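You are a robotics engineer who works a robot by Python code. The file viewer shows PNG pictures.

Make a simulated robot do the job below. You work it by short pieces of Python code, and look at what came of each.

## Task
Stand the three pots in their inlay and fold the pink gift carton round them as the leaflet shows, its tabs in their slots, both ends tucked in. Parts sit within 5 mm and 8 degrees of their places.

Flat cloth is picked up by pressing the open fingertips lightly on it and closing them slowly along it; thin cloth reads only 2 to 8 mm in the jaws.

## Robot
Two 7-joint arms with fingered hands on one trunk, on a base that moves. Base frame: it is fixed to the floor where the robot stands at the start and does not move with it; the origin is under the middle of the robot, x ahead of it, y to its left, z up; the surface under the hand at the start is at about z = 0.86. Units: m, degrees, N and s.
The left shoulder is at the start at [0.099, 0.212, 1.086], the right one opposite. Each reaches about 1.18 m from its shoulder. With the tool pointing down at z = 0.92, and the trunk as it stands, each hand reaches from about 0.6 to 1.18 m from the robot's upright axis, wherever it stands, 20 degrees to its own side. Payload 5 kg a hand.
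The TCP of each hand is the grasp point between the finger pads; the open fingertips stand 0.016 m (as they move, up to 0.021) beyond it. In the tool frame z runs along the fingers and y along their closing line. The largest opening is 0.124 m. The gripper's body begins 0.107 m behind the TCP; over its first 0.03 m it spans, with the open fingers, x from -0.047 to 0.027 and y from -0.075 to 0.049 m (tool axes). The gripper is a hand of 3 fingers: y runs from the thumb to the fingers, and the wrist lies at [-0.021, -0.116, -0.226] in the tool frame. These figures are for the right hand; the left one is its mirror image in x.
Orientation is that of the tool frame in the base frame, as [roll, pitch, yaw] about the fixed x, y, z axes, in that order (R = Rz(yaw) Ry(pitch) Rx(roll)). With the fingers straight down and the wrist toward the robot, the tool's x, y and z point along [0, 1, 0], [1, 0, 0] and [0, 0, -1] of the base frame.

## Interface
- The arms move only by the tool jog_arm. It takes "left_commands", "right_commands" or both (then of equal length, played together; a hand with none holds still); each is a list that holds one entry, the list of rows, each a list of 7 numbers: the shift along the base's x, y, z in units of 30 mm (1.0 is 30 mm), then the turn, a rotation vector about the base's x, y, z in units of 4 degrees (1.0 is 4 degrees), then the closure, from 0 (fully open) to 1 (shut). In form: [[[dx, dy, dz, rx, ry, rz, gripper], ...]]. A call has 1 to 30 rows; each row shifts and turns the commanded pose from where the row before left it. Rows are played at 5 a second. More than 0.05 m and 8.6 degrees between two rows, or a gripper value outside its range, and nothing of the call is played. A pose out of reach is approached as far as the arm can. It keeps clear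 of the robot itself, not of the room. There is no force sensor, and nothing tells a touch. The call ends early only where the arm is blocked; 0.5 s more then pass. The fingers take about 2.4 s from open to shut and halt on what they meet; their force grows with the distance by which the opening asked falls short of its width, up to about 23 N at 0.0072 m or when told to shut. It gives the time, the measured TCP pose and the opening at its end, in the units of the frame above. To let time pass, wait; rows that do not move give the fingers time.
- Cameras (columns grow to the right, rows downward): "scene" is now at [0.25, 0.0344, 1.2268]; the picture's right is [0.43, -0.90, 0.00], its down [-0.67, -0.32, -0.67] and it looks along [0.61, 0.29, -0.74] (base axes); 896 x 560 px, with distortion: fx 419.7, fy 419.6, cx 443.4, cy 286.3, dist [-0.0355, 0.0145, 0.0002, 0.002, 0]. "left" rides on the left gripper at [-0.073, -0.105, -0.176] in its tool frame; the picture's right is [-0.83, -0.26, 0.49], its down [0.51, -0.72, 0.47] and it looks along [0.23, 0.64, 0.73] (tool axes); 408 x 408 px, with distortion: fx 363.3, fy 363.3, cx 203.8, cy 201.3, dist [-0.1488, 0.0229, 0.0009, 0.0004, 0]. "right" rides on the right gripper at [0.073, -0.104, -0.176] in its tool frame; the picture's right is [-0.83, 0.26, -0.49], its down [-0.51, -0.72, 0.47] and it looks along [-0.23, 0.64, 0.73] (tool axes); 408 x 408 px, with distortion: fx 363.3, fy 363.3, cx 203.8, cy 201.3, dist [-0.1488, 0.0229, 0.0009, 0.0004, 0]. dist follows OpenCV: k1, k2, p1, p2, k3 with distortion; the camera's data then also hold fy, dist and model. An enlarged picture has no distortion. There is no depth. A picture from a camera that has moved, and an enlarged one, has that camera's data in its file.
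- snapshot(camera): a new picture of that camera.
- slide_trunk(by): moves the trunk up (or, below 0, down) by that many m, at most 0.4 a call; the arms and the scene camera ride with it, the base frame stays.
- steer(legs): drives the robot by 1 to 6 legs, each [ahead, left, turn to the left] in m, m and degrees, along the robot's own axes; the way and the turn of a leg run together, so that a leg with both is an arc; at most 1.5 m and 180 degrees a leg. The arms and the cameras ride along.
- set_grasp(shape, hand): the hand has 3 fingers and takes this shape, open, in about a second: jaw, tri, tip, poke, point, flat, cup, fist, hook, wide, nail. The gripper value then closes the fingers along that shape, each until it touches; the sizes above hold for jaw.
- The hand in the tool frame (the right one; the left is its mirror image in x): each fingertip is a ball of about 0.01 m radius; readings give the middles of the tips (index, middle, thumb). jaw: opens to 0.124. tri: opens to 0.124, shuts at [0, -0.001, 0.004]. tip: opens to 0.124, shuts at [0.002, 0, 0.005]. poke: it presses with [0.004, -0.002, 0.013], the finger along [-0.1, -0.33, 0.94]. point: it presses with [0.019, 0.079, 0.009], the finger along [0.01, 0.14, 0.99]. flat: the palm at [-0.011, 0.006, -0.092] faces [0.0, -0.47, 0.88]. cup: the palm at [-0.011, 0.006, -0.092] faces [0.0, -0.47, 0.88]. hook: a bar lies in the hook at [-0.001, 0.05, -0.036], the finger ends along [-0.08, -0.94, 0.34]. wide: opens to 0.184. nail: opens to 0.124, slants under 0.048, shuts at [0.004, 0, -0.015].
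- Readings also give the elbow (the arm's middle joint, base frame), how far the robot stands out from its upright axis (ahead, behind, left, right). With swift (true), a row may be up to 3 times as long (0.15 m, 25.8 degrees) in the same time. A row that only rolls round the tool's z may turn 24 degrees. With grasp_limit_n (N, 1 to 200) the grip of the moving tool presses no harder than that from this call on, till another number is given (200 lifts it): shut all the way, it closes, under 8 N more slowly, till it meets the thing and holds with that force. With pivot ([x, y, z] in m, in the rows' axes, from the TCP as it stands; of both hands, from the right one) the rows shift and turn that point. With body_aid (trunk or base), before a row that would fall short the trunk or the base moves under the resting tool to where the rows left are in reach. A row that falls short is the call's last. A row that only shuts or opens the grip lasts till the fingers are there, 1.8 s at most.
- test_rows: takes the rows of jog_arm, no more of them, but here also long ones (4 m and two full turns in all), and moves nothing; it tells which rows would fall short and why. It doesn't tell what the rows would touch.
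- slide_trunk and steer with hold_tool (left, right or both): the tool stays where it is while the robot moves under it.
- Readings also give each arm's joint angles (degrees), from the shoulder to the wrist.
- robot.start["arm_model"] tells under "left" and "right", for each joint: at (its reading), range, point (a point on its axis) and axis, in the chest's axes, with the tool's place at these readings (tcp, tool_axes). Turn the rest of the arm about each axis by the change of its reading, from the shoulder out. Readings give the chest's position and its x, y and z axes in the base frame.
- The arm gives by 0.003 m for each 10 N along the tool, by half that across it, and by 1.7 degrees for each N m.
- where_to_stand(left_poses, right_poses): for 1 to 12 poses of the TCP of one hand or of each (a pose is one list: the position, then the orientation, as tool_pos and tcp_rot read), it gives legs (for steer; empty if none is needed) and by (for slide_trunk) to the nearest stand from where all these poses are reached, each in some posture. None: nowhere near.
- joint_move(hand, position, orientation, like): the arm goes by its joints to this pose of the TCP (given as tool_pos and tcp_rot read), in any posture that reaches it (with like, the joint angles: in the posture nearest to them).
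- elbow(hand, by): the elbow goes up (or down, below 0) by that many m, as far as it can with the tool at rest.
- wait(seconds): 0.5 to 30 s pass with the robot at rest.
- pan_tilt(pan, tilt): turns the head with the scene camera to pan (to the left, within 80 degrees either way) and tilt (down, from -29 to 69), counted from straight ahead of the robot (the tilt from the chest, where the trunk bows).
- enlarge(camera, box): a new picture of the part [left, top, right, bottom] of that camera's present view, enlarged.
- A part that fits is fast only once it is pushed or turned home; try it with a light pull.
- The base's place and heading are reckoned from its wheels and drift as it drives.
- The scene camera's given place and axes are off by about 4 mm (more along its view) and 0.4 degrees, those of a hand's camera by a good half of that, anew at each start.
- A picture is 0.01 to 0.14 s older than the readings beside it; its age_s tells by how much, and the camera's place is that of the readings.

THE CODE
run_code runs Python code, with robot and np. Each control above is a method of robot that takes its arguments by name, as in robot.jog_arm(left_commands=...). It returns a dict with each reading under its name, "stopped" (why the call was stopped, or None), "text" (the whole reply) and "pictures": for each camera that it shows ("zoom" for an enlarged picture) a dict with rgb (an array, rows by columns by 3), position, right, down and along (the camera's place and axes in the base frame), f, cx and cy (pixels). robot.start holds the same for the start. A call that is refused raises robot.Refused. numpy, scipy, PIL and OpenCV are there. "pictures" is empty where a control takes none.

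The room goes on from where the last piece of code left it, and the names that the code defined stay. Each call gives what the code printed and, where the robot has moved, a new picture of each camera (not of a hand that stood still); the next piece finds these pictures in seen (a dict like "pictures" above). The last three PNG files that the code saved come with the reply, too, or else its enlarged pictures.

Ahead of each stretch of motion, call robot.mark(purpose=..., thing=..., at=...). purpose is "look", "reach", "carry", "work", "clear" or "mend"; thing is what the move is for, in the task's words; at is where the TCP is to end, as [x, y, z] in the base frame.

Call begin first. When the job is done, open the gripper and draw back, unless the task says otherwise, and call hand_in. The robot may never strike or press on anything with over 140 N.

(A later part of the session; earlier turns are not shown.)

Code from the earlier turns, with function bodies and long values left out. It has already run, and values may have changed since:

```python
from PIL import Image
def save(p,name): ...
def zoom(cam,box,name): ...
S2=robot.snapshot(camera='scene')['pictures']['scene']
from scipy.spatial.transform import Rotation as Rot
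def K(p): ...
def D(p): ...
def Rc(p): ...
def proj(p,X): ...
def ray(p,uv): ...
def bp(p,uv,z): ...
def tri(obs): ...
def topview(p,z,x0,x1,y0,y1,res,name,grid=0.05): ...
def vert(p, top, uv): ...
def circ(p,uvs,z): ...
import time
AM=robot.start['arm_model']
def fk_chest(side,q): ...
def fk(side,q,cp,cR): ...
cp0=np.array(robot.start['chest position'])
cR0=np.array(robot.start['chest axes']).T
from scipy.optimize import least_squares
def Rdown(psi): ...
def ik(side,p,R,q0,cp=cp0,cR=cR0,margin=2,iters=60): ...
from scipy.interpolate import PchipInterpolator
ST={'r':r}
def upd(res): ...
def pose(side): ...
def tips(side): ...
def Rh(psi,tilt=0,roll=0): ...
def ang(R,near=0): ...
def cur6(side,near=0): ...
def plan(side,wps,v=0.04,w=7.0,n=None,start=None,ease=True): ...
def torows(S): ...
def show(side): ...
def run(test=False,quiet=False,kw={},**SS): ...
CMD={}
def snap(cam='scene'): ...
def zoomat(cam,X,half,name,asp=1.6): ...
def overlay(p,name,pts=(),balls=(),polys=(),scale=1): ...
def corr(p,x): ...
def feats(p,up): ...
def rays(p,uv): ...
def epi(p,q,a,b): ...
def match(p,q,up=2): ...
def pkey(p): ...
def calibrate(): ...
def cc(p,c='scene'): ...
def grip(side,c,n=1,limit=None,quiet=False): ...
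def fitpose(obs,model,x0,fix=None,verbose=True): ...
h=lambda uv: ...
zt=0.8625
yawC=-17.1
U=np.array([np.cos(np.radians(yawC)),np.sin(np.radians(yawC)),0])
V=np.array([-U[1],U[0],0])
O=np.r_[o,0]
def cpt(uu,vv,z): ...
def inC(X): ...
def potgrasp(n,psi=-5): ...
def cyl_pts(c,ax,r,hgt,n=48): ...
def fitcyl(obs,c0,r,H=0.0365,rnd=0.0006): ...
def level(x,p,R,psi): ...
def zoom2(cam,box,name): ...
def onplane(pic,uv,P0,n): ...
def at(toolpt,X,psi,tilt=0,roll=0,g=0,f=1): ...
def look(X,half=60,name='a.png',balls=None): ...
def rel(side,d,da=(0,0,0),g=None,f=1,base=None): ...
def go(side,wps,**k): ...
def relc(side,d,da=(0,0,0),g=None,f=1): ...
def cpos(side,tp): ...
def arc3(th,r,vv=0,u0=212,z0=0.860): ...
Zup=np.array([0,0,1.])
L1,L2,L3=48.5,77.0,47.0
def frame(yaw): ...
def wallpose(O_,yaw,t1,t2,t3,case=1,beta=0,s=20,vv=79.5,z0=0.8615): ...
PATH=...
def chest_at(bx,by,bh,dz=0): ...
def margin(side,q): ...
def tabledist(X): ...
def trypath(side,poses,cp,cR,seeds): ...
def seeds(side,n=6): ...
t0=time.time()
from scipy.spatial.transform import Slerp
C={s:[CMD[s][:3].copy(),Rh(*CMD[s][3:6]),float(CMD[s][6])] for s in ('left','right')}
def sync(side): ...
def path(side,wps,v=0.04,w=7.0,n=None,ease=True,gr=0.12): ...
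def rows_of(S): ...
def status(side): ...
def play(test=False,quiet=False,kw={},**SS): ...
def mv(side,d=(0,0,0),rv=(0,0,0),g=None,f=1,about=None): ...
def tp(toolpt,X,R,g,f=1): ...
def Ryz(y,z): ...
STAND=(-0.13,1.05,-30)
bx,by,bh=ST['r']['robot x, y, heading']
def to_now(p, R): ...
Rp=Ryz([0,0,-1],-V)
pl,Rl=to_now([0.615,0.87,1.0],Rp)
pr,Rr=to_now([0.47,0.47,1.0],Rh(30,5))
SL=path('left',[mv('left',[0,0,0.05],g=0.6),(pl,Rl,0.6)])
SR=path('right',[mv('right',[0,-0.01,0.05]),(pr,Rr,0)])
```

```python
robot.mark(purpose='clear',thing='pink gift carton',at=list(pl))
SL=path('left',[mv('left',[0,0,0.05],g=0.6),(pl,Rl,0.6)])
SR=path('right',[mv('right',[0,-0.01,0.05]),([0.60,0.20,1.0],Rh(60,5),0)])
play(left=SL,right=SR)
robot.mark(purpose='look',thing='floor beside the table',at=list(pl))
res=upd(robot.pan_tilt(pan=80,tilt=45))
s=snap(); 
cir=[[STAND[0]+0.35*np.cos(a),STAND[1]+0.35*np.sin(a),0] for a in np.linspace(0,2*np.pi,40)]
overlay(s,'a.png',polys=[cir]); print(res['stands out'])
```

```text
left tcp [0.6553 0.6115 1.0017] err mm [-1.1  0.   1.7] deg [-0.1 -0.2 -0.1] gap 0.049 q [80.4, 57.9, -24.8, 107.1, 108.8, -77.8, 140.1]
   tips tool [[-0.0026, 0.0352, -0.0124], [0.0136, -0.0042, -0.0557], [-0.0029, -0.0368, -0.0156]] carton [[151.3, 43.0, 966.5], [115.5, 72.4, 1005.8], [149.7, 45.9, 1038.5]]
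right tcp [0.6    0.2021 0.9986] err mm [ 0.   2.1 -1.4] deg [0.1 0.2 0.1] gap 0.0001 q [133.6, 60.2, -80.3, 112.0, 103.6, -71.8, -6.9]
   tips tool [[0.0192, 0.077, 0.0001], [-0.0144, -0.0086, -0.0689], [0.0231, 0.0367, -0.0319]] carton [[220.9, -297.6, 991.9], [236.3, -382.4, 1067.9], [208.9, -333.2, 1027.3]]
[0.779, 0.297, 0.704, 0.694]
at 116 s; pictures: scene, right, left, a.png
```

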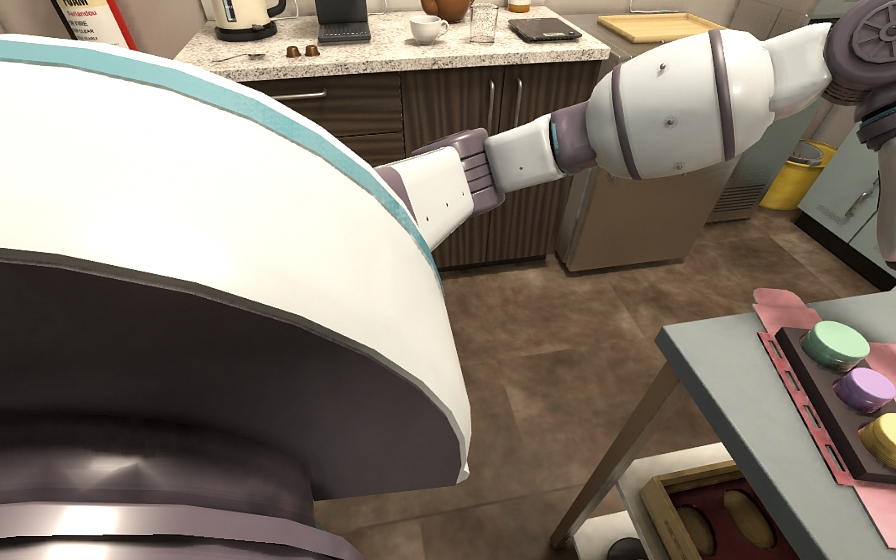

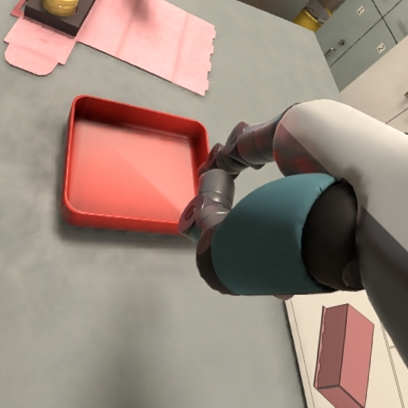

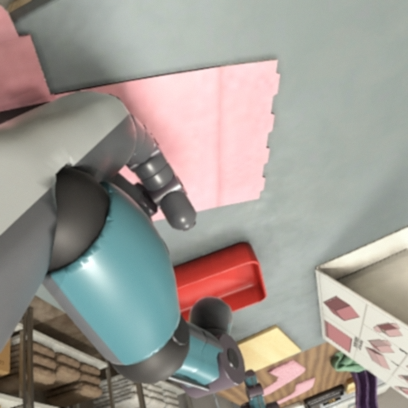

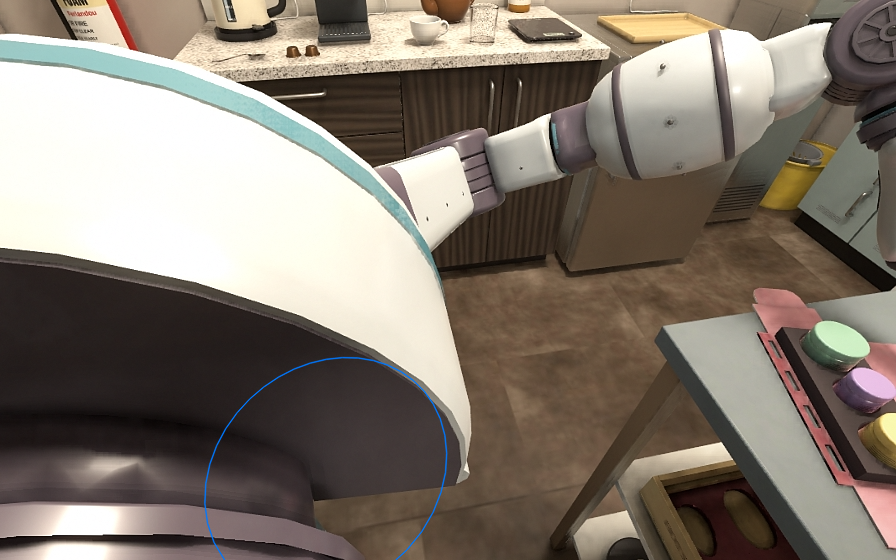

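```python
print(bp(s,(400,62),0.9),bp(s,(546,260),0))
robot.mark(purpose='reach',thing='pink gift carton',at=[0.615,0.87,1.0])
res=upd(robot.steer(legs=[[-0.223,0.627,-30.1]]))
res=upd(robot.pan_tilt(pan=3,tilt=38))
res=upd(robot.set_grasp(shape='jaw',hand='left'))
C['left'][2]=0; sync('left'); sync('right')
print(res['text'])
```

```text
[0.2031 1.5768 0.9   ] [0.8053 1.7672 0.    ]
t: 124.3
left_tool_pos: [0.619, 0.8585, 1.0005]
left_tcp_rot: [-90.0, 0.1, 162.4]
left_finger_gap: 0.1152
left_shape: jaw
left_fingertips: [[-0.0076, 0.0707, 0.0036], [0.0158, 0.0671, 0.0052], [-0.0007, -0.0707, 0.0037]]
left_joint angles: [80.5, 57.8, -24.8, 107.1, 108.7, -77.8, 140.0]
left_elbow: [0.4537, 1.4115, 0.9146]
right_tool_pos: [0.3614, 0.5354, 0.999]
right_tcp_rot: [-175.0, -0.1, 119.4]
right_finger_gap: 0.0001
right_shape: point
right_fingertips: [[0.0192, 0.077, 0.0001], [-0.0144, -0.0086, -0.0689], [0.0231, 0.0367, -0.0319]]
right_joint angles: [133.6, 60.2, -80.3, 112.0, 103.6, -71.8, -6.9]
right_elbow: [-0.1216, 0.3378, 1.1266]
trunk travel left (down, up): [-0.273, 0.29]
robot x, y, heading: [-0.125, 1.0466, -30.5]
stands out: [0.779, 0.297, 0.704, 0.694]
chest position: [-0.0519, 1.0031, 1.0973]
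chest axes: [[0.6944, -0.4103, -0.5911], [0.5087, 0.861, 0.0], [0.5089, -0.3007, 0.8066]]
head pan, tilt: [3.0, 38.0]
at 124 s; pictures: scene, right, left
```

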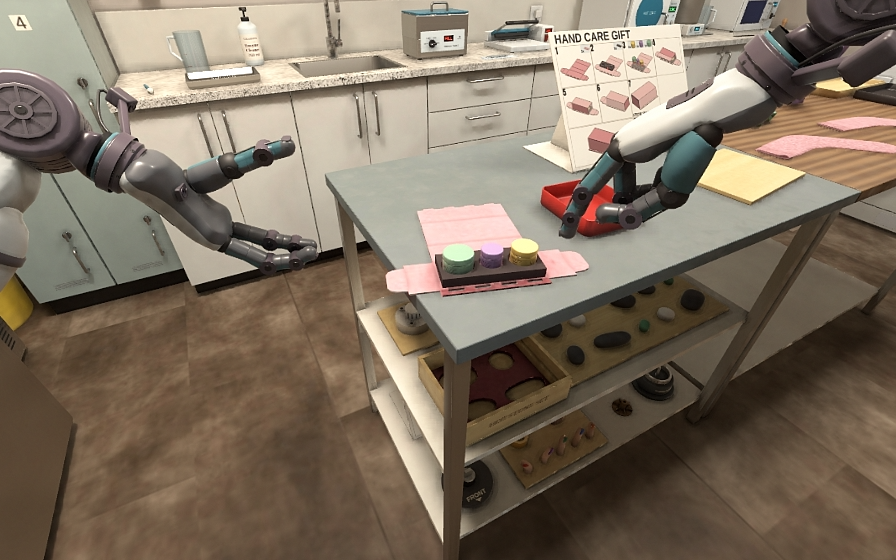

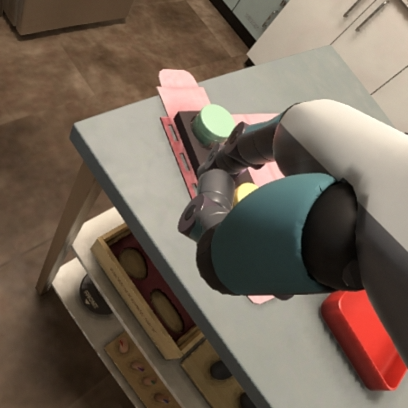

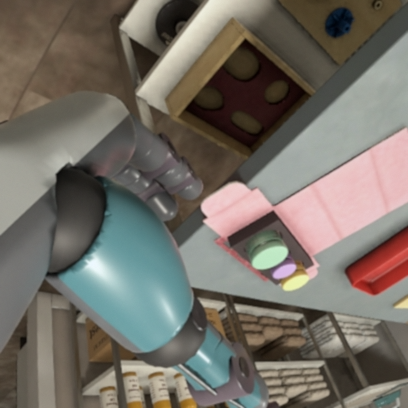

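```python
print('counter corner',tri([(S2,(294,68)),(s,(610,46))]),'fridge',bp(s,(570,272),0))
Za=zoom('scene',[380,235,490,304],'a.png')
Zb=zoom('scene',[400,190,600,315],'b.png')
ZLa=zoom2('left',[190,170,330,310],'c.png')
```

```text
counter corner (array([0.8148, 1.6944, 0.8803]), [0.0033402365930240967, 0.003340236593023972]) fridge [0.8802 1.6751 0.    ]
at 124 s; pictures: a.png, b.png, c.png
```

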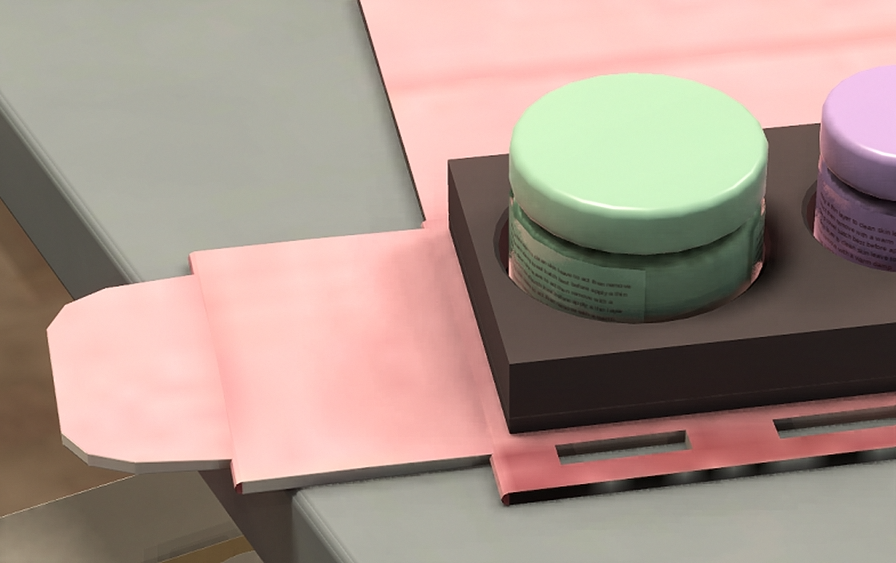

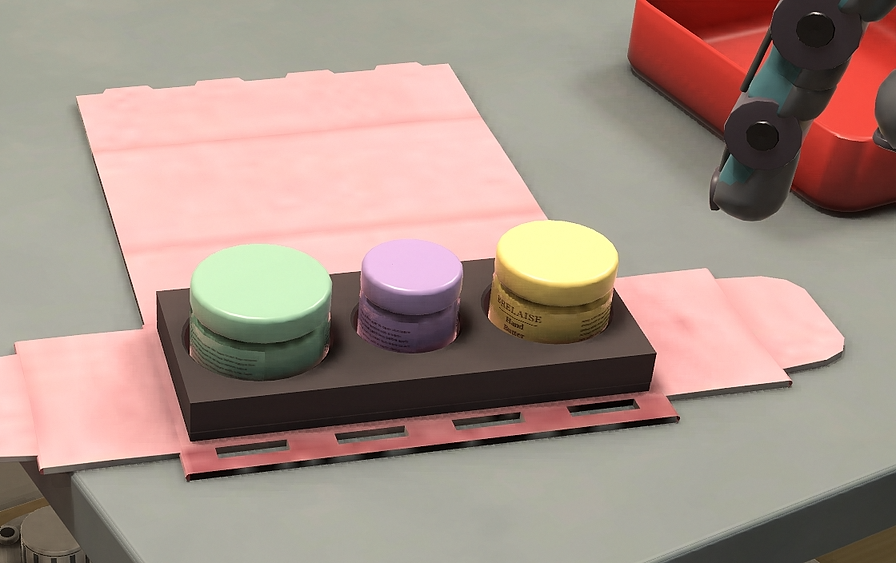

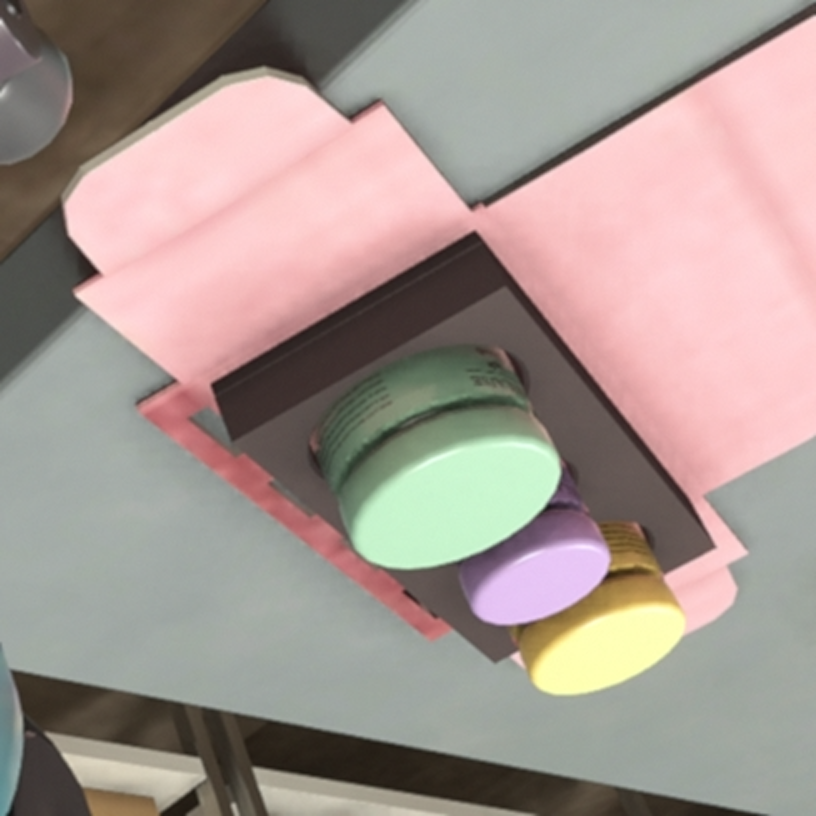

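```python
CM={k:np.array([a,b,0])/1000 for k,(a,b) in dict(lipL=(0,83),lipR=(0,-83),fLr=(11.8,83),fLf=(11.8,128.7),fLb=(83.3,128.7),fLbr=(83.3,83),fRr=(11.8,-83),fRf=(11.8,-128.7),fRb=(83.3,-128.7),fRbr=(83.3,-83),
 tLc=(31.6,158),tLd=(63.6,158),tRc=(31.6,-158),tRd=(63.6,-158),endL=(258.5,82.5),endR=(258.5,-82.5),h1L=(86,83),h1R=(86,-83),
 s1a=(6.2,72),s1b=(11.7,72),s1c=(11.7,48),s1d=(6.2,48),s2a=(6.2,32),s2b=(11.7,32),s2c=(11.7,8),s2d=(6.2,8),s3a=(6.2,-8),s3b=(11.7,-8),s3c=(11.7,-32),s3d=(6.2,-32),s4a=(6.2,-48),s4b=(11.7,-48),s4c=(11.7,-72),s4d=(6.2,-72)).items()}
za=cc(Za); zb=cc(Zb); zl=cc(ZLa,'left')
print(tri([(za,(190,253)),(zl,h((383,104)))]),tri([(za,(60,432)),(zl,h((80,177)))]),tri([(za,(509,364)),(zl,h((232,442)))]))
obs=[(za,'fLb',(190,253)),(za,'fLbr',(425,228)),(za,'fLr',(490,455)),(za,'s1b',(555,445)),(za,'s1c',(685,430)),(za,'tLc',(60,432)),(za,'tLd',(47,329)),(zb,'endL',(76,96)),(zb,'endR',(449,64)),(zb,'fRb',(708,268)),(zb,'fRf',(790,380)),(zb,'s4c',(634,398)),
 (zl,'fLb',h((383,104))),(zl,'fLf',h((76,293))),(zl,'fLbr',h((472,210))),(zl,'tLc',h((80,177))),(zl,'tLd',h((230,84)))]
xc=fitpose(obs,CM,[0.497,0.63,0.861,-17,0,0],fix=[4,5])
def setC(x):
    global O,U,V,yawC,zt
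    O=np.array([x[0],x[1],0]); yawC=x[3]; U,V=frame(yawC); zt=x[2]
setC(xc)
s5=cc(snap())
print('edge',bp(za,(0,105),zt-0.003),bp(za,(340,560),zt-0.003),bp(zl,h((325,88)),zt-0.003),bp(zl,h((0,385)),zt-0.003), bp(s5,(459,349),zt-0.003), bp(s5,(326,174),zt-0.003))
for uv in [(509,364),(448,160)]: print(inC(bp(za,uv,zt+0.0155)))
print(inC(bp(zb,(655,353),zt+0.0155)))
```

```text
(array([0.6126, 0.7216, 0.8618]), [0.00017164003231825466, 0.00017164003231825384]) (array([0.5711, 0.7646, 0.8624]), [0.00024693584129467086, 0.00024693584129456634]) (array([0.5339, 0.6932, 0.8782]), [3.563626409785175e-05, 3.563626409768207e-05])
fit [  0.4961   0.6218   0.8621 -16.5915   0.       0.    ] res mm [0.2 0.2 0.7 0.4 0.2 0.1 0.2 0.9 0.8 0.5 0.2 0.4 0.6 0.4 0.8 0.7 0.4]
edge [0.6831 0.734  0.8591] [0.5198 0.7333 0.8591] [0.6088 0.7333 0.8591] [0.5123 0.7345 0.8591] [0.4199 0.729  0.8591] [1.0318 0.7335 0.8591]
[ 16.6  79.1 877.6]
[ 82.6  78.4 877.6]
[ 15.4 -78.7 877.6]
at 124 s; pictures: none, as the robot has not moved
```

```python
def Rside(psi): a=np.radians(psi); return Ryz([0,0,-1],[np.cos(a),np.sin(a),0])
Rt=Rside(-97); PIN=np.array([0.002,-0.001,0.0045])
Xt=cpt(46,150.5,zt-0.0015); print(Xt)
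yawT=2.0; Ut,Vt=frame(yawT); Ot=np.array([0.545,0.673,0])-0.048*Ut
Xt2=Ot+0.046*Ut+0.1505*Vt+[0,0,zt-0.0015]; Rt2=Rside(-97+yawT-yawC); print(Xt2)
w=[tp(PIN,Xt+[0.01,0.07,0.035],Rt,0.55),tp(PIN,Xt+[0.003,0.03,0],Rt,0.7),tp(PIN,Xt+[0.001,0.008,0],Rt,0.7,0.4)]
SL=path('left',w+[tp(PIN,Xt,Rt,0.7),tp(PIN,Xt2,Rt2,1)])
play(test=True,left=SL)
robot.mark(purpose='reach',thing='pink gift carton',at=list(Xt))
play(left=path('left',w))
z=look(Xt,55)
ZLe=zoom2('left',[120,170,320,370],'b.png')
```

```text
[0.5831 0.7529 0.8606]
[0.5377 0.8233 0.8606]
13 rows: every row is in reach
left fingertips at the last pose, as now bent (base frame): [[0.547, 0.825, 0.789], [0.524, 0.82, 0.788], [0.539, 0.826, 0.932]]
left tcp [0.5855 0.7652 0.8591] err mm [-1.2  0.1 -0.5] deg [-0.1 -0.1 -0. ] gap 0.0392 q [71.2, 51.0, -32.7, 113.6, 86.5, -61.0, 152.7]
   tips tool [[-0.0081, 0.0262, 0.0051], [0.0144, 0.0285, 0.0051], [0.0003, -0.0306, 0.003]] carton [[53.6, 159.2, 832.9], [31.5, 155.5, 830.6], [44.9, 160.0, 889.7]]
at 127 s; pictures: scene, left, a.png, b.png
```

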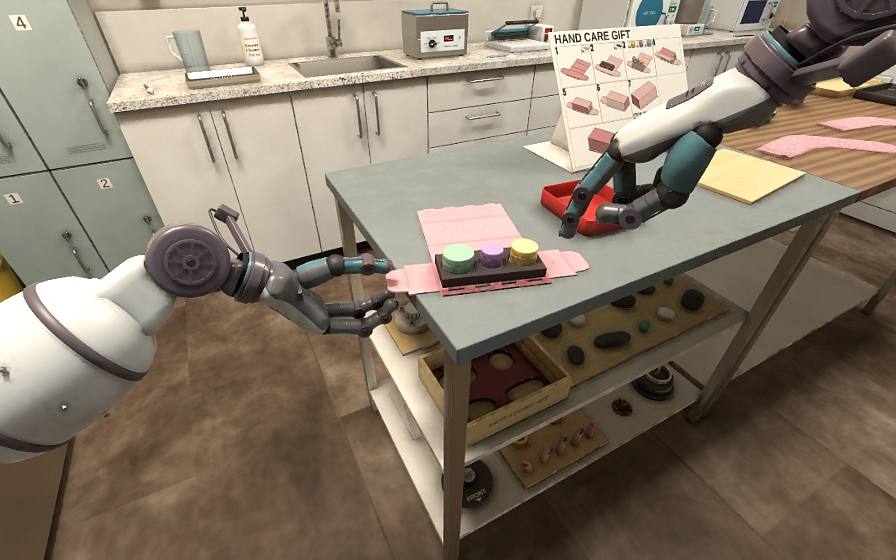

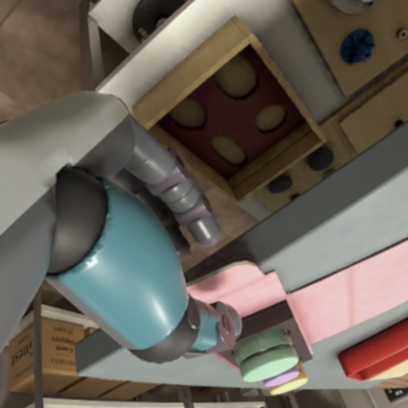

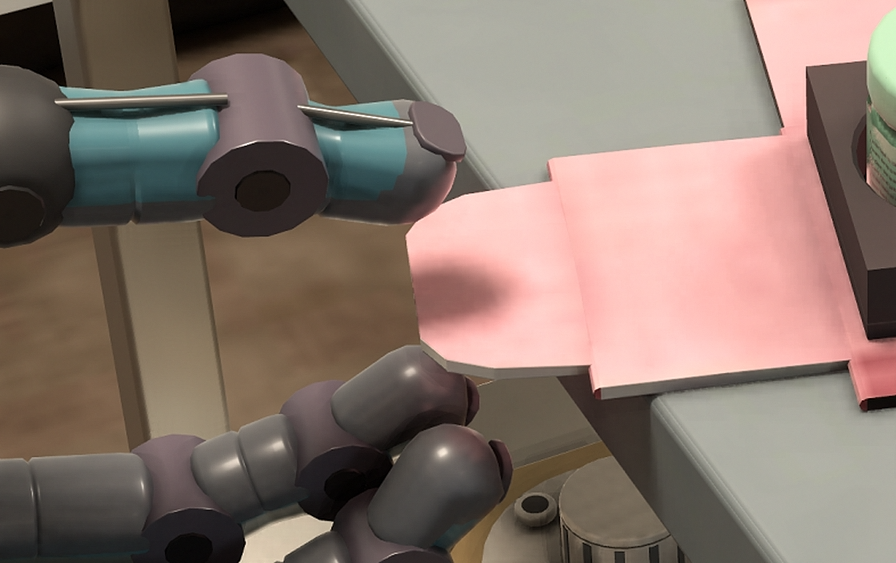

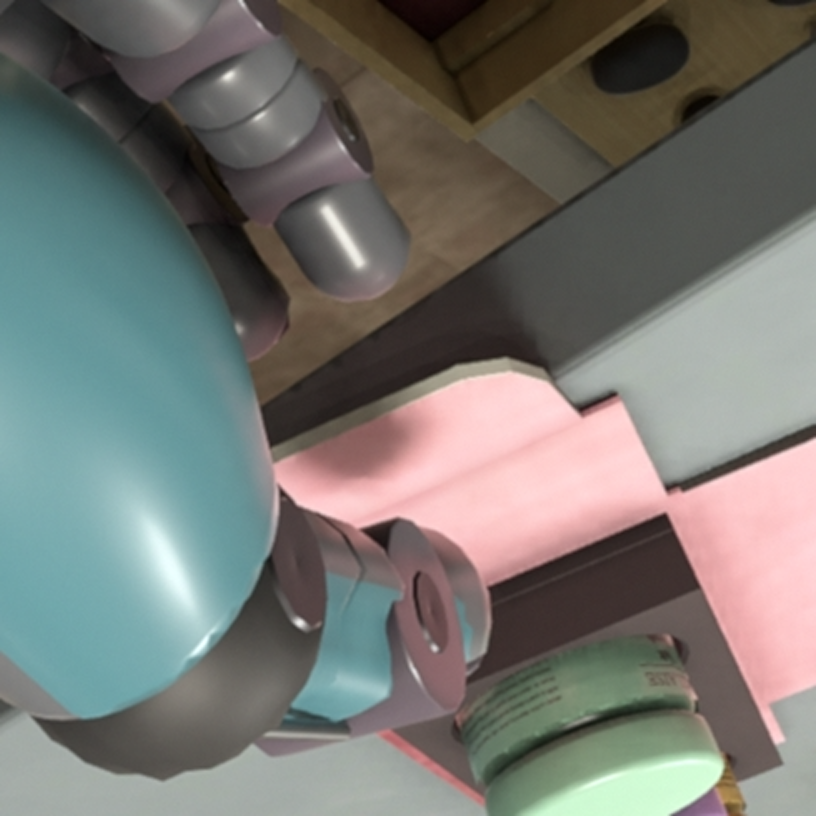

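```python
play(left=path('left',[tp(PIN,Xt+0.002*U+[0,0,0.0005],Rt,0.78)],n=3),quiet=True)
play(left=path('left',[mv('left',g=1.0)],n=1),kw={'grasp_limit_n':15})
z=look(Xt,55,'a.png')
robot.mark(purpose='carry',thing='pink gift carton',at=list(Xt2))
play(left=path('left',[tp(PIN,Xt2+0.002*Ut+[0,0,0.0005],Rt2,1.0)],v=0.01,w=2))
Zb=zoom('scene',[330,185,570,335],'b.png')
```

```text
left tcp [0.5876 0.7556 0.86  ] err mm [ 0.  -1.  -0.1] deg [-0.2 -0.1 -0.1] gap 0.0018 q [72.0, 50.0, -33.3, 113.0, 85.8, -61.3, 153.2]
   tips tool [[-0.0084, 0.0057, 0.0046], [0.0146, 0.0074, 0.0047], [0.0004, -0.0116, 0.0025]] carton [[58.6, 151.2, 854.3], [35.9, 147.3, 852.6], [49.5, 151.8, 871.6]]
left tcp [0.5393 0.8278 0.8614] err mm [-1.5 -0.4  1.3] deg [ 0.  -0.2 -0.2] gap 0.0008 q [48.4, 39.0, -7.5, 132.3, 60.7, -74.7, 172.2]
   tips tool [[-0.0084, 0.0057, 0.0046], [0.0158, 0.0058, 0.0035], [0.0004, -0.0116, 0.0025]] carton [[-7.8, 209.6, 855.7], [-29.7, 199.2, 855.5], [-16.6, 207.3, 873.0]]
at 133 s; pictures: scene, left, a.png, b.png
```

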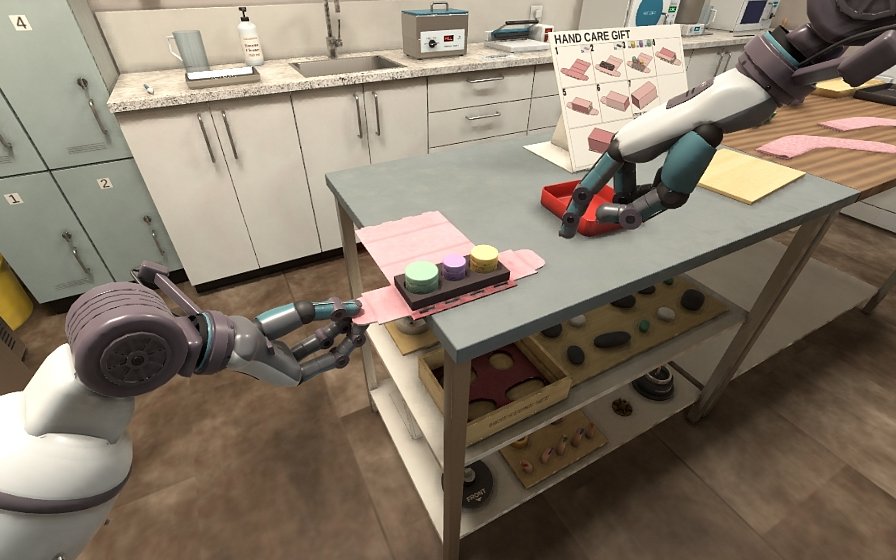

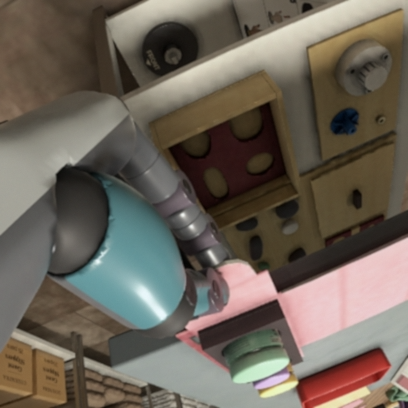

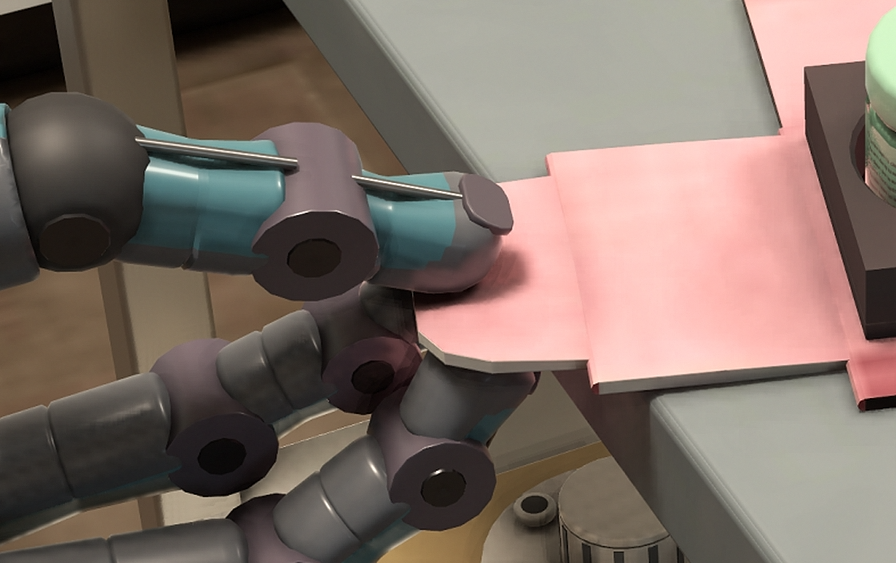

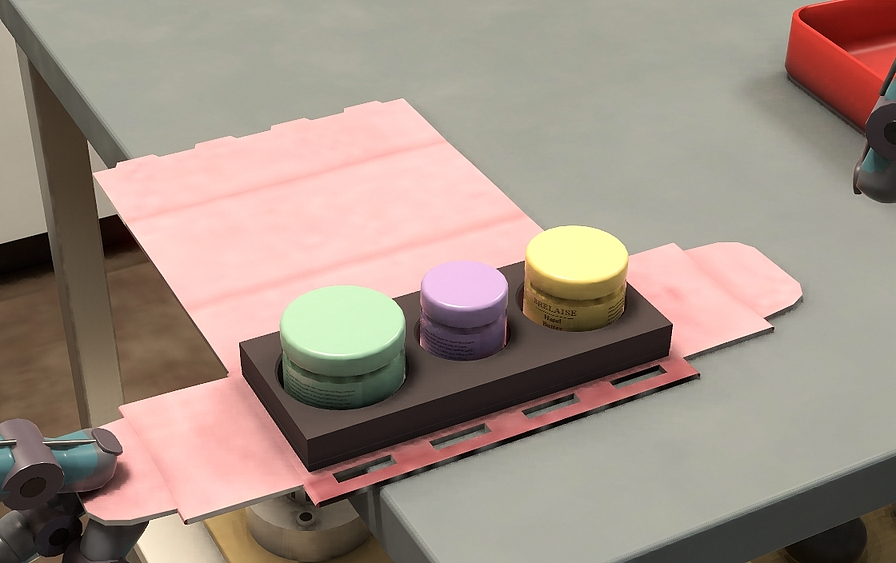

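```python
zb=cc(Zb)
obs=[(zb,'endL',(93,173)),(zb,'endR',(404,98)),(zb,'fRb',(673,243)),(zb,'fRf',(773,327)),(zb,'s4c',(660,364)),(zb,'s1b',(332,472)),(zb,'lipR',(699,372)),(zb,'fLr',(302,484)),(zb,'fLbr',(228,377))]
xc=fitpose(obs,CM,[Ot[0],Ot[1],0.8621,2,0,0],fix=[2,4,5]); setC(xc)
print([cpt(u_,83,0)[:2] for u_ in (0,212,235,258)])
for uv in [(307,440),(239,339),(672,323)]: print(inC(bp(zb,uv,zt+0.0155)))
```

```text
fit [ 0.4918  0.6739  0.8621 -0.0703  0.      0.    ] res mm [0.5 0.7 0.5 0.3 0.6 0.7 0.4 0.7 0.9]
[array([0.4919, 0.7569]), array([0.7039, 0.7567]), array([0.7269, 0.7566]), array([0.7499, 0.7566])]
[ 15.8  78.9 877.6]
[ 84.1  77.6 877.6]
[ 15.7 -79.3 877.6]
at 133 s; pictures: none, as the robot has not moved
```

```python
def wallpose2(t1,t2,t3,beta=0,s=19,vv=78,g=1.0,du=0,dz=0,dv=0,f=1,O_=None):
    O_=O if O_ is None else O_
    dd=lambda t:np.cos(np.radians(t))*U+np.sin(np.radians(t))*Zup
    H3=O_+0.086*U+zt*Zup+L1/1000*dd(t1)+L2/1000*dd(t1+t2); th=t1+t2+t3; d=dd(th); n=dd(th-90)
    p=H3+s/1000*d+(0.0015+0.003)*n+(vv+dv)/1000*V+du/1000*U+dz/1000*Zup
    z_=-V*np.cos(np.radians(beta))+d*np.sin(np.radians(beta)); return (p,np.c_[np.cross(n,z_),n,z_],g,f)
On=O+[0,0.005,0]
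for beta in (0,4):
    w=[mv('left',[0.06,0.01,0],g=0.7),wallpose2(0,0,0,beta,dv=25,g=0.7,O_=On)]+[wallpose2(*t,beta,O_=On) for t in PATH]
    play(test=True,left=path('left',w,w=8))
```

```text
45 rows: every row is in reach
left fingertips at the last pose, as now bent (base frame): [[0.49, 0.751, 0.883], [0.49, 0.752, 0.906], [0.508, 0.753, 0.892]]
45 rows: every row is in reach
left fingertips at the last pose, as now bent (base frame): [[0.49, 0.752, 0.883], [0.49, 0.751, 0.906], [0.508, 0.753, 0.891]]
at 133 s; pictures: scene
```

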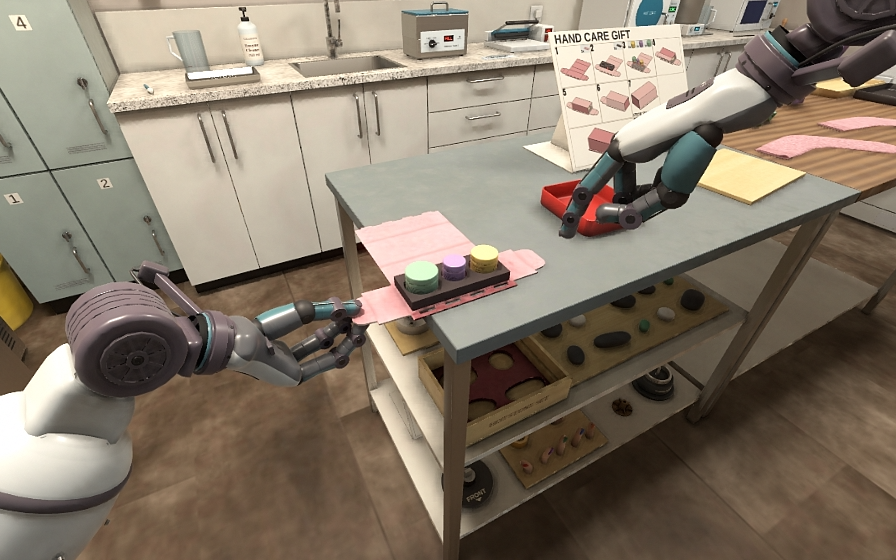

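```python
play(left=path('left',[mv('left',[0,0.005,0])],n=2),quiet=True)
O=On.copy()
robot.mark(purpose='reach',thing='pink gift carton',at=list(wallpose2(0,0,0,4)[0]))
play(left=path('left',[mv('left',g=0.72)],n=1),quiet=True)
PT=np.array([0.0187,0.0775,0.0])
RH=Rh(62,6)
SL=path('left',[mv('left',[0.03,0.008,0],rv=(0,0,-2)),wallpose2(0,0,0,4,dv=50,du=-50,g=0.72),wallpose2(0,0,0,4,dv=9,g=0.72,f=0.6)])
SR=path('right',[tp(PT,cpt(40,-112,0.94),RH,0),tp(PT,cpt(48,-106,zt+0.016),RH,0,0.5)])
play(test=True,left=SL,right=SR)
play(left=SL,right=SR)
Zb=zoom('scene',[320,185,560,335],'a.png')
ZLe=zoom2('left',[140,170,340,370],'b.png')
```

```text
10 rows: every row is in reach
left fingertips at the last pose, as now bent (base frame): [[0.731, 0.761, 0.832], [0.706, 0.759, 0.83], [0.722, 0.762, 0.886]]
right fingertips at the last pose, as now bent (base frame): [[0.539, 0.572, 0.878], [0.532, 0.488, 0.955], [0.518, 0.541, 0.914]]
left tcp [0.7197 0.7662 0.8568] err mm [-2.7  0.6 -0.8] deg [-0.1 -0.1 -0.1] gap 0.0357 q [68.5, 32.0, -12.1, 98.9, 70.8, -77.6, 147.8]
   tips tool [[-0.0093, 0.027, 0.0042], [0.0155, 0.0275, 0.0045], [-0.0003, -0.0274, 0.0023]] carton [[237.4, 84.0, 829.8], [212.7, 82.0, 829.3], [228.2, 85.3, 884.2]]
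right tcp [0.5181 0.4959 0.8869] err mm [-1.9 -0.1  0.7] deg [-0.1  0.2 -0.1] gap 0.0001 q [122.6, 38.7, -79.6, 77.9, 110.6, -79.1, -54.6]
   tips tool [[0.0192, 0.077, 0.0001], [-0.0144, -0.0086, -0.0689], [0.0231, 0.0367, -0.0319]] carton [[45.5, -106.4, 878.5], [38.8, -190.8, 956.3], [24.9, -136.9, 914.7]]
at 138 s; pictures: scene, right, left, a.png, b.png
```

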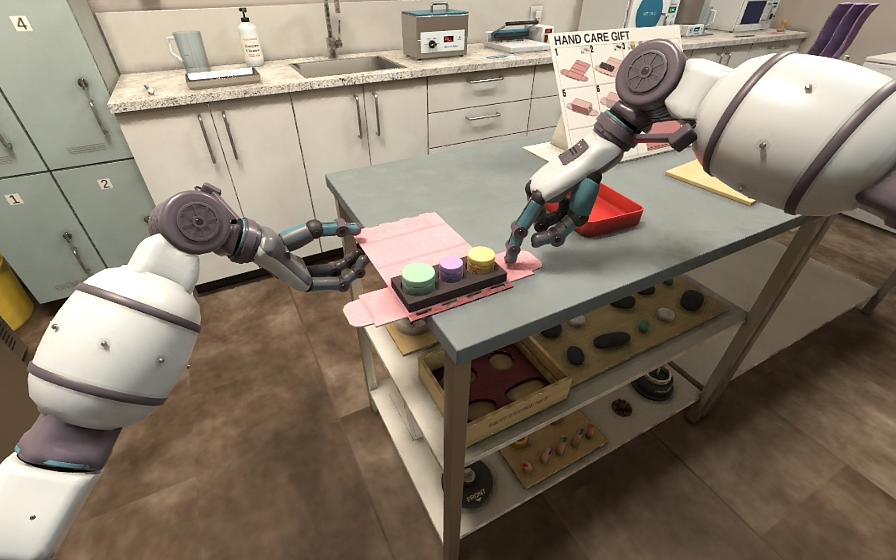

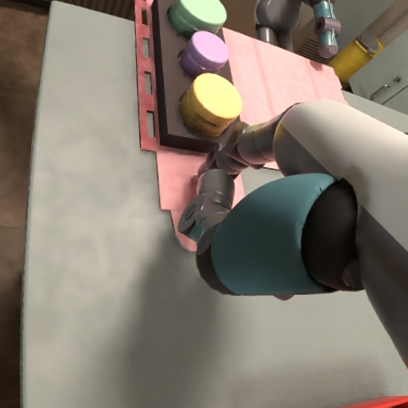

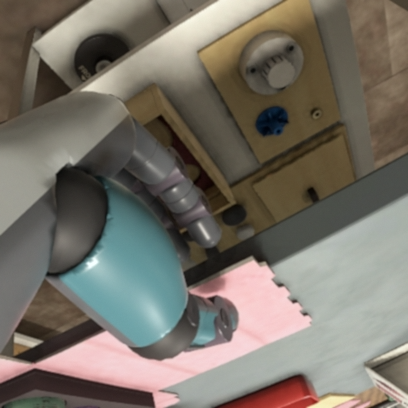

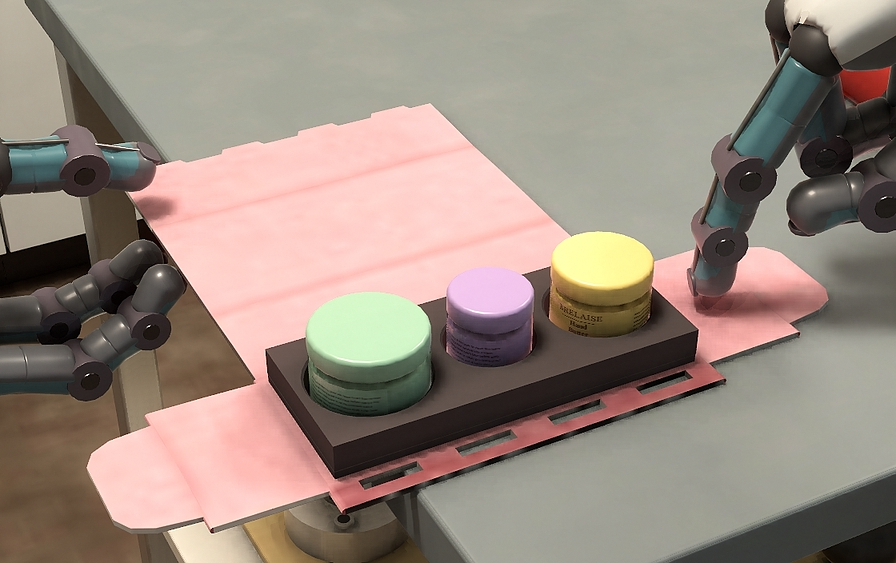

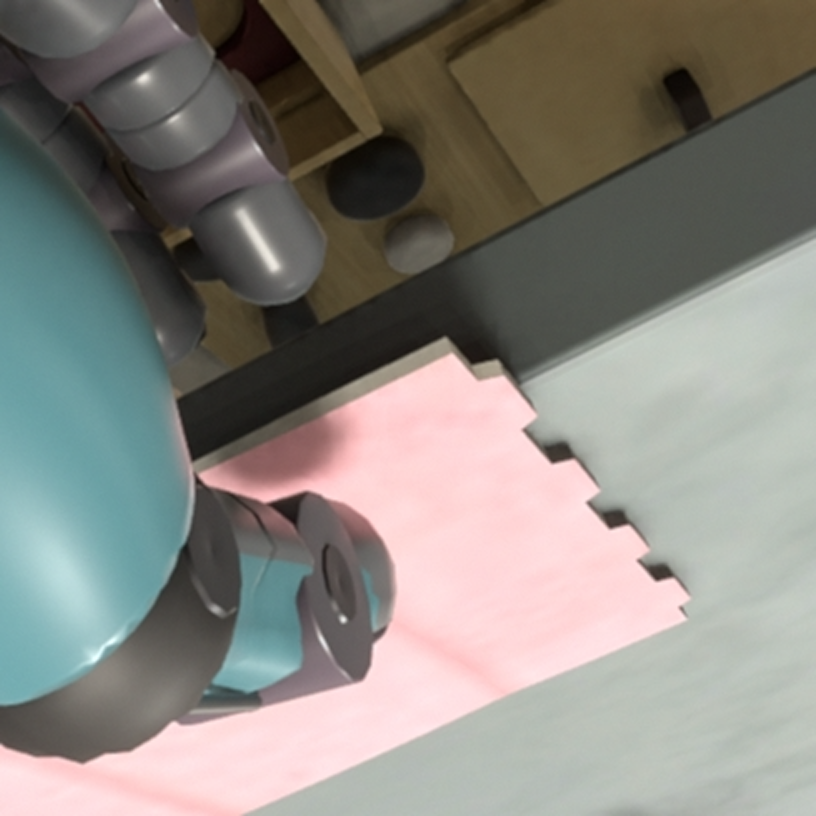

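```python
zb=cc(Zb); zl=cc(ZLe,'left')
obs=[(zb,'endR',(430,103)),(zb,'fRf',(799,333)),(zb,'s4c',(686,370)),(zb,'s1b',(358,479)),(zb,'lipR',(725,378)),(zb,'fLr',(328,491)),(zb,'fLbr',(254,384)),(zl,'endL',h((453,351))),(zl,'endR',h((685,619)))]
xc=fitpose(obs,CM,[O[0],O[1],0.8621,0,0,0],fix=[4,5])
print(tri([(zb,(430,103)),(zl,h((685,619)))]))
print(inC(bp(zl,h((453,351)),zt)), bp(zl,h((525,383)),zt-0.003))
```

```text
fit [0.4918 0.6789 0.8626 0.1907 0.     0.    ] res mm [0.8 0.5 0.5 0.8 0.3 0.5 0.9 0.6 0.4]
(array([0.7504, 0.5976, 0.8631]), [0.0005173053387801992, 0.0005173053387800328])
[258.6  83.3 862.1] [0.7553 0.7362 0.8591]
at 138 s; pictures: none, as the robot has not moved
```

```python
setC([0.4918,0.6790,0.8622,0.1,0,0])
C['left'][0]=C['left'][0]+[-0.002,0,-0.0004]
WP=lambda t1,t2,t3,**k: wallpose2(t1,t2,t3,**{'beta':4,'s':20,**k})
play(left=path('left',[WP(0,0,0,g=0.78)],n=3),right=path('right',[tp(PT,cpt(49,-106,zt+0.003),RH,0)],n=3))
play(left=path('left',[mv('left',g=1.0)],n=1),kw={'grasp_limit_n':22})
robot.mark(purpose='work',thing='pink gift carton',at=list(WP(90,90,90)[0]))
play(left=path('left',[WP(0,3,12),WP(0,6,28),WP(0,10,45)],w=6))
def carton_polys(t1,t2,t3,vv=82.7):
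    dd=lambda t:np.cos(np.radians(t))*U+np.sin(np.radians(t))*Zup
    H1=cpt(86,0,zt); H2=H1+L1/1000*dd(t1); H3=H2+L2/1000*dd(t1+t2); E=H3+L3/1000*dd(t1+t2+t3); s=vv/1000*V
    return [[a+s,b+s,b-s,a-s] for a,b in [(cpt(0,0,zt),H1),(H1,H2),(H2,H3),(H3,E)]]
Zb=zoom('scene',[320,170,560,320],'a.png'); overlay(cc(Zb),'a.png',polys=carton_polys(0,10,45))
```

```text
left tcp [0.7254 0.7577 0.8579] err mm [2.2 0.3 0.2] deg [-0.2 -0.2 -0.3] gap 0.0267 q [69.8, 31.3, -12.8, 97.9, 70.3, -77.7, 147.9]
   tips tool [[-0.0091, 0.0228, 0.0053], [0.016, 0.0227, 0.0043], [-0.0002, -0.0243, 0.0041]] carton [[243.2, 73.5, 835.2], [218.1, 72.9, 835.2], [234.1, 74.3, 882.2]]
right tcp [0.5208 0.4958 0.8764] err mm [-0.5 -0.5  3.1] deg [ 1.1 -0.3  0.1] gap 0.1189 q [122.6, 38.7, -80.5, 77.3, 112.1, -78.0, -55.9]
   tips tool [[0.0192, 0.077, 0.0001], [-0.0144, -0.0086, -0.0689], [0.0231, 0.0367, -0.0319]] carton [[47.7, -106.5, 869.8], [40.3, -192.5, 945.7], [26.8, -137.8, 905.1]]
left tcp [0.7234 0.7566 0.8596] err mm [ 0.2 -0.8  1.9] deg [-0.2 -0.2 -0.4] gap 0.0016 q [69.8, 31.3, -12.8, 97.9, 70.3, -77.7, 148.0]
   tips tool [[-0.0093, 0.0075, 0.0036], [0.0162, 0.0088, 0.0038], [-0.0002, -0.0112, 0.0024]] carton [[241.3, 74.2, 852.1], [215.8, 72.4, 850.8], [232.0, 74.8, 870.8]]
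left tcp [0.7192 0.7565 0.8906] err mm [ 2.  -0.9  1.2] deg [-0.1  0.4  0. ] gap 0.0 q [60.2, 33.8, -15.2, 109.5, 42.5, -47.4, 122.3]
   tips tool [[-0.0099, 0.0095, 0.0055], [0.0156, 0.0038, 0.0015], [-0.0034, -0.0106, 0.0028]] carton [[241.2, 72.3, 893.5], [221.7, 74.5, 875.8], [221.0, 74.6, 899.7]]
at 144 s; pictures: scene, right, left, a.png
```

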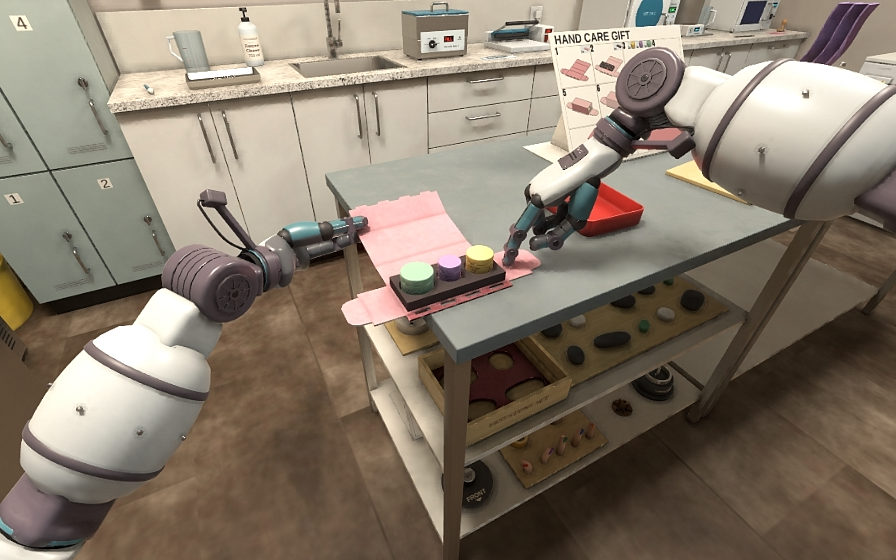

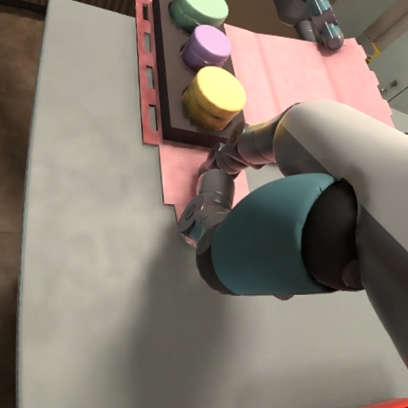

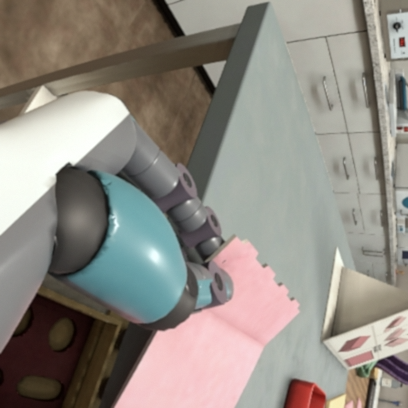

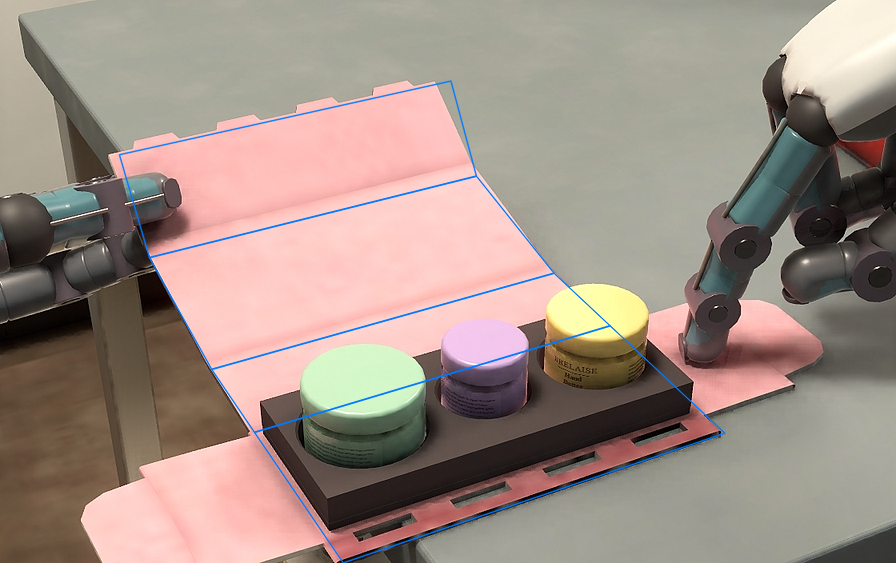

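```python
LL=[48.5,77.0,47.0]
def cpoint(x,key):
    """x=[Ox,Oy,yaw,t1,t2,t3]; key=(panel,s,v,side) side +1 inner face, -1 outer; panel 0: s=u"""
    U_,V_=frame(x[2]); dd=lambda t:np.cos(np.radians(t))*U_+np.sin(np.radians(t))*Zup
    if isinstance(key,str): m=CM[key]*1000; key=(0,m[0],m[1],1)
    pn,s,vv,sd=key; P=np.array([x[0],x[1],zt-0.0015]); th=0
    if pn>0:
        P=P+0.086*U_
        for i in range(pn):
            th+=x[3+i]
            if i<pn-1: P=P+LL[i]/1000*dd(th)
    return P+s/1000*dd(th)+vv/1000*V_+sd*0.0015*dd(th+90)
def fitcarton(obs,x0,fix=(),prior=None):
    x0=np.array(x0,float); free=[i for i in range(6) if i not in fix]
    def full(y): x=x0.copy(); x[free]=y; return x
    def f(y):
        x=full(y); out=[]
        for p,k,uv in obs:
            d=ray(p,uv); v_=cpoint(x,k)-p['position']; out.append((v_-d*(v_@d))*1000)
        return np.r_[np.concatenate(out),(x-x0)*np.array([100,100,.1,.02,.02,.02])]
    s=least_squares(f,x0[free],x_scale=np.array([.001]*2+[1]*4)[free]); x=full(s.x)
    print('carton',x.round(4),'total',x[3:].sum().round(1),'res',np.linalg.norm(s.fun[:-6].reshape(-1,3),axis=1).round(1)); return x
def polys(x,sd=1):
    return [[cpoint(x,(pn,a,vv,sd)) for a,vv in [(0,82.7),(L,82.7),(L,-82.7),(0,-82.7)]] for pn,L in enumerate([86]+LL)]
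zb=cc(Zb); ZLe=zoom2('left',[140,170,340,370],'b.png'); ZRe=zoom2('right',[200,0,408,208],'c.png')
Image.fromarray(Zb['rgb']).save('a.png')
```

```text
at 144 s; pictures: b.png, c.png, a.png
```

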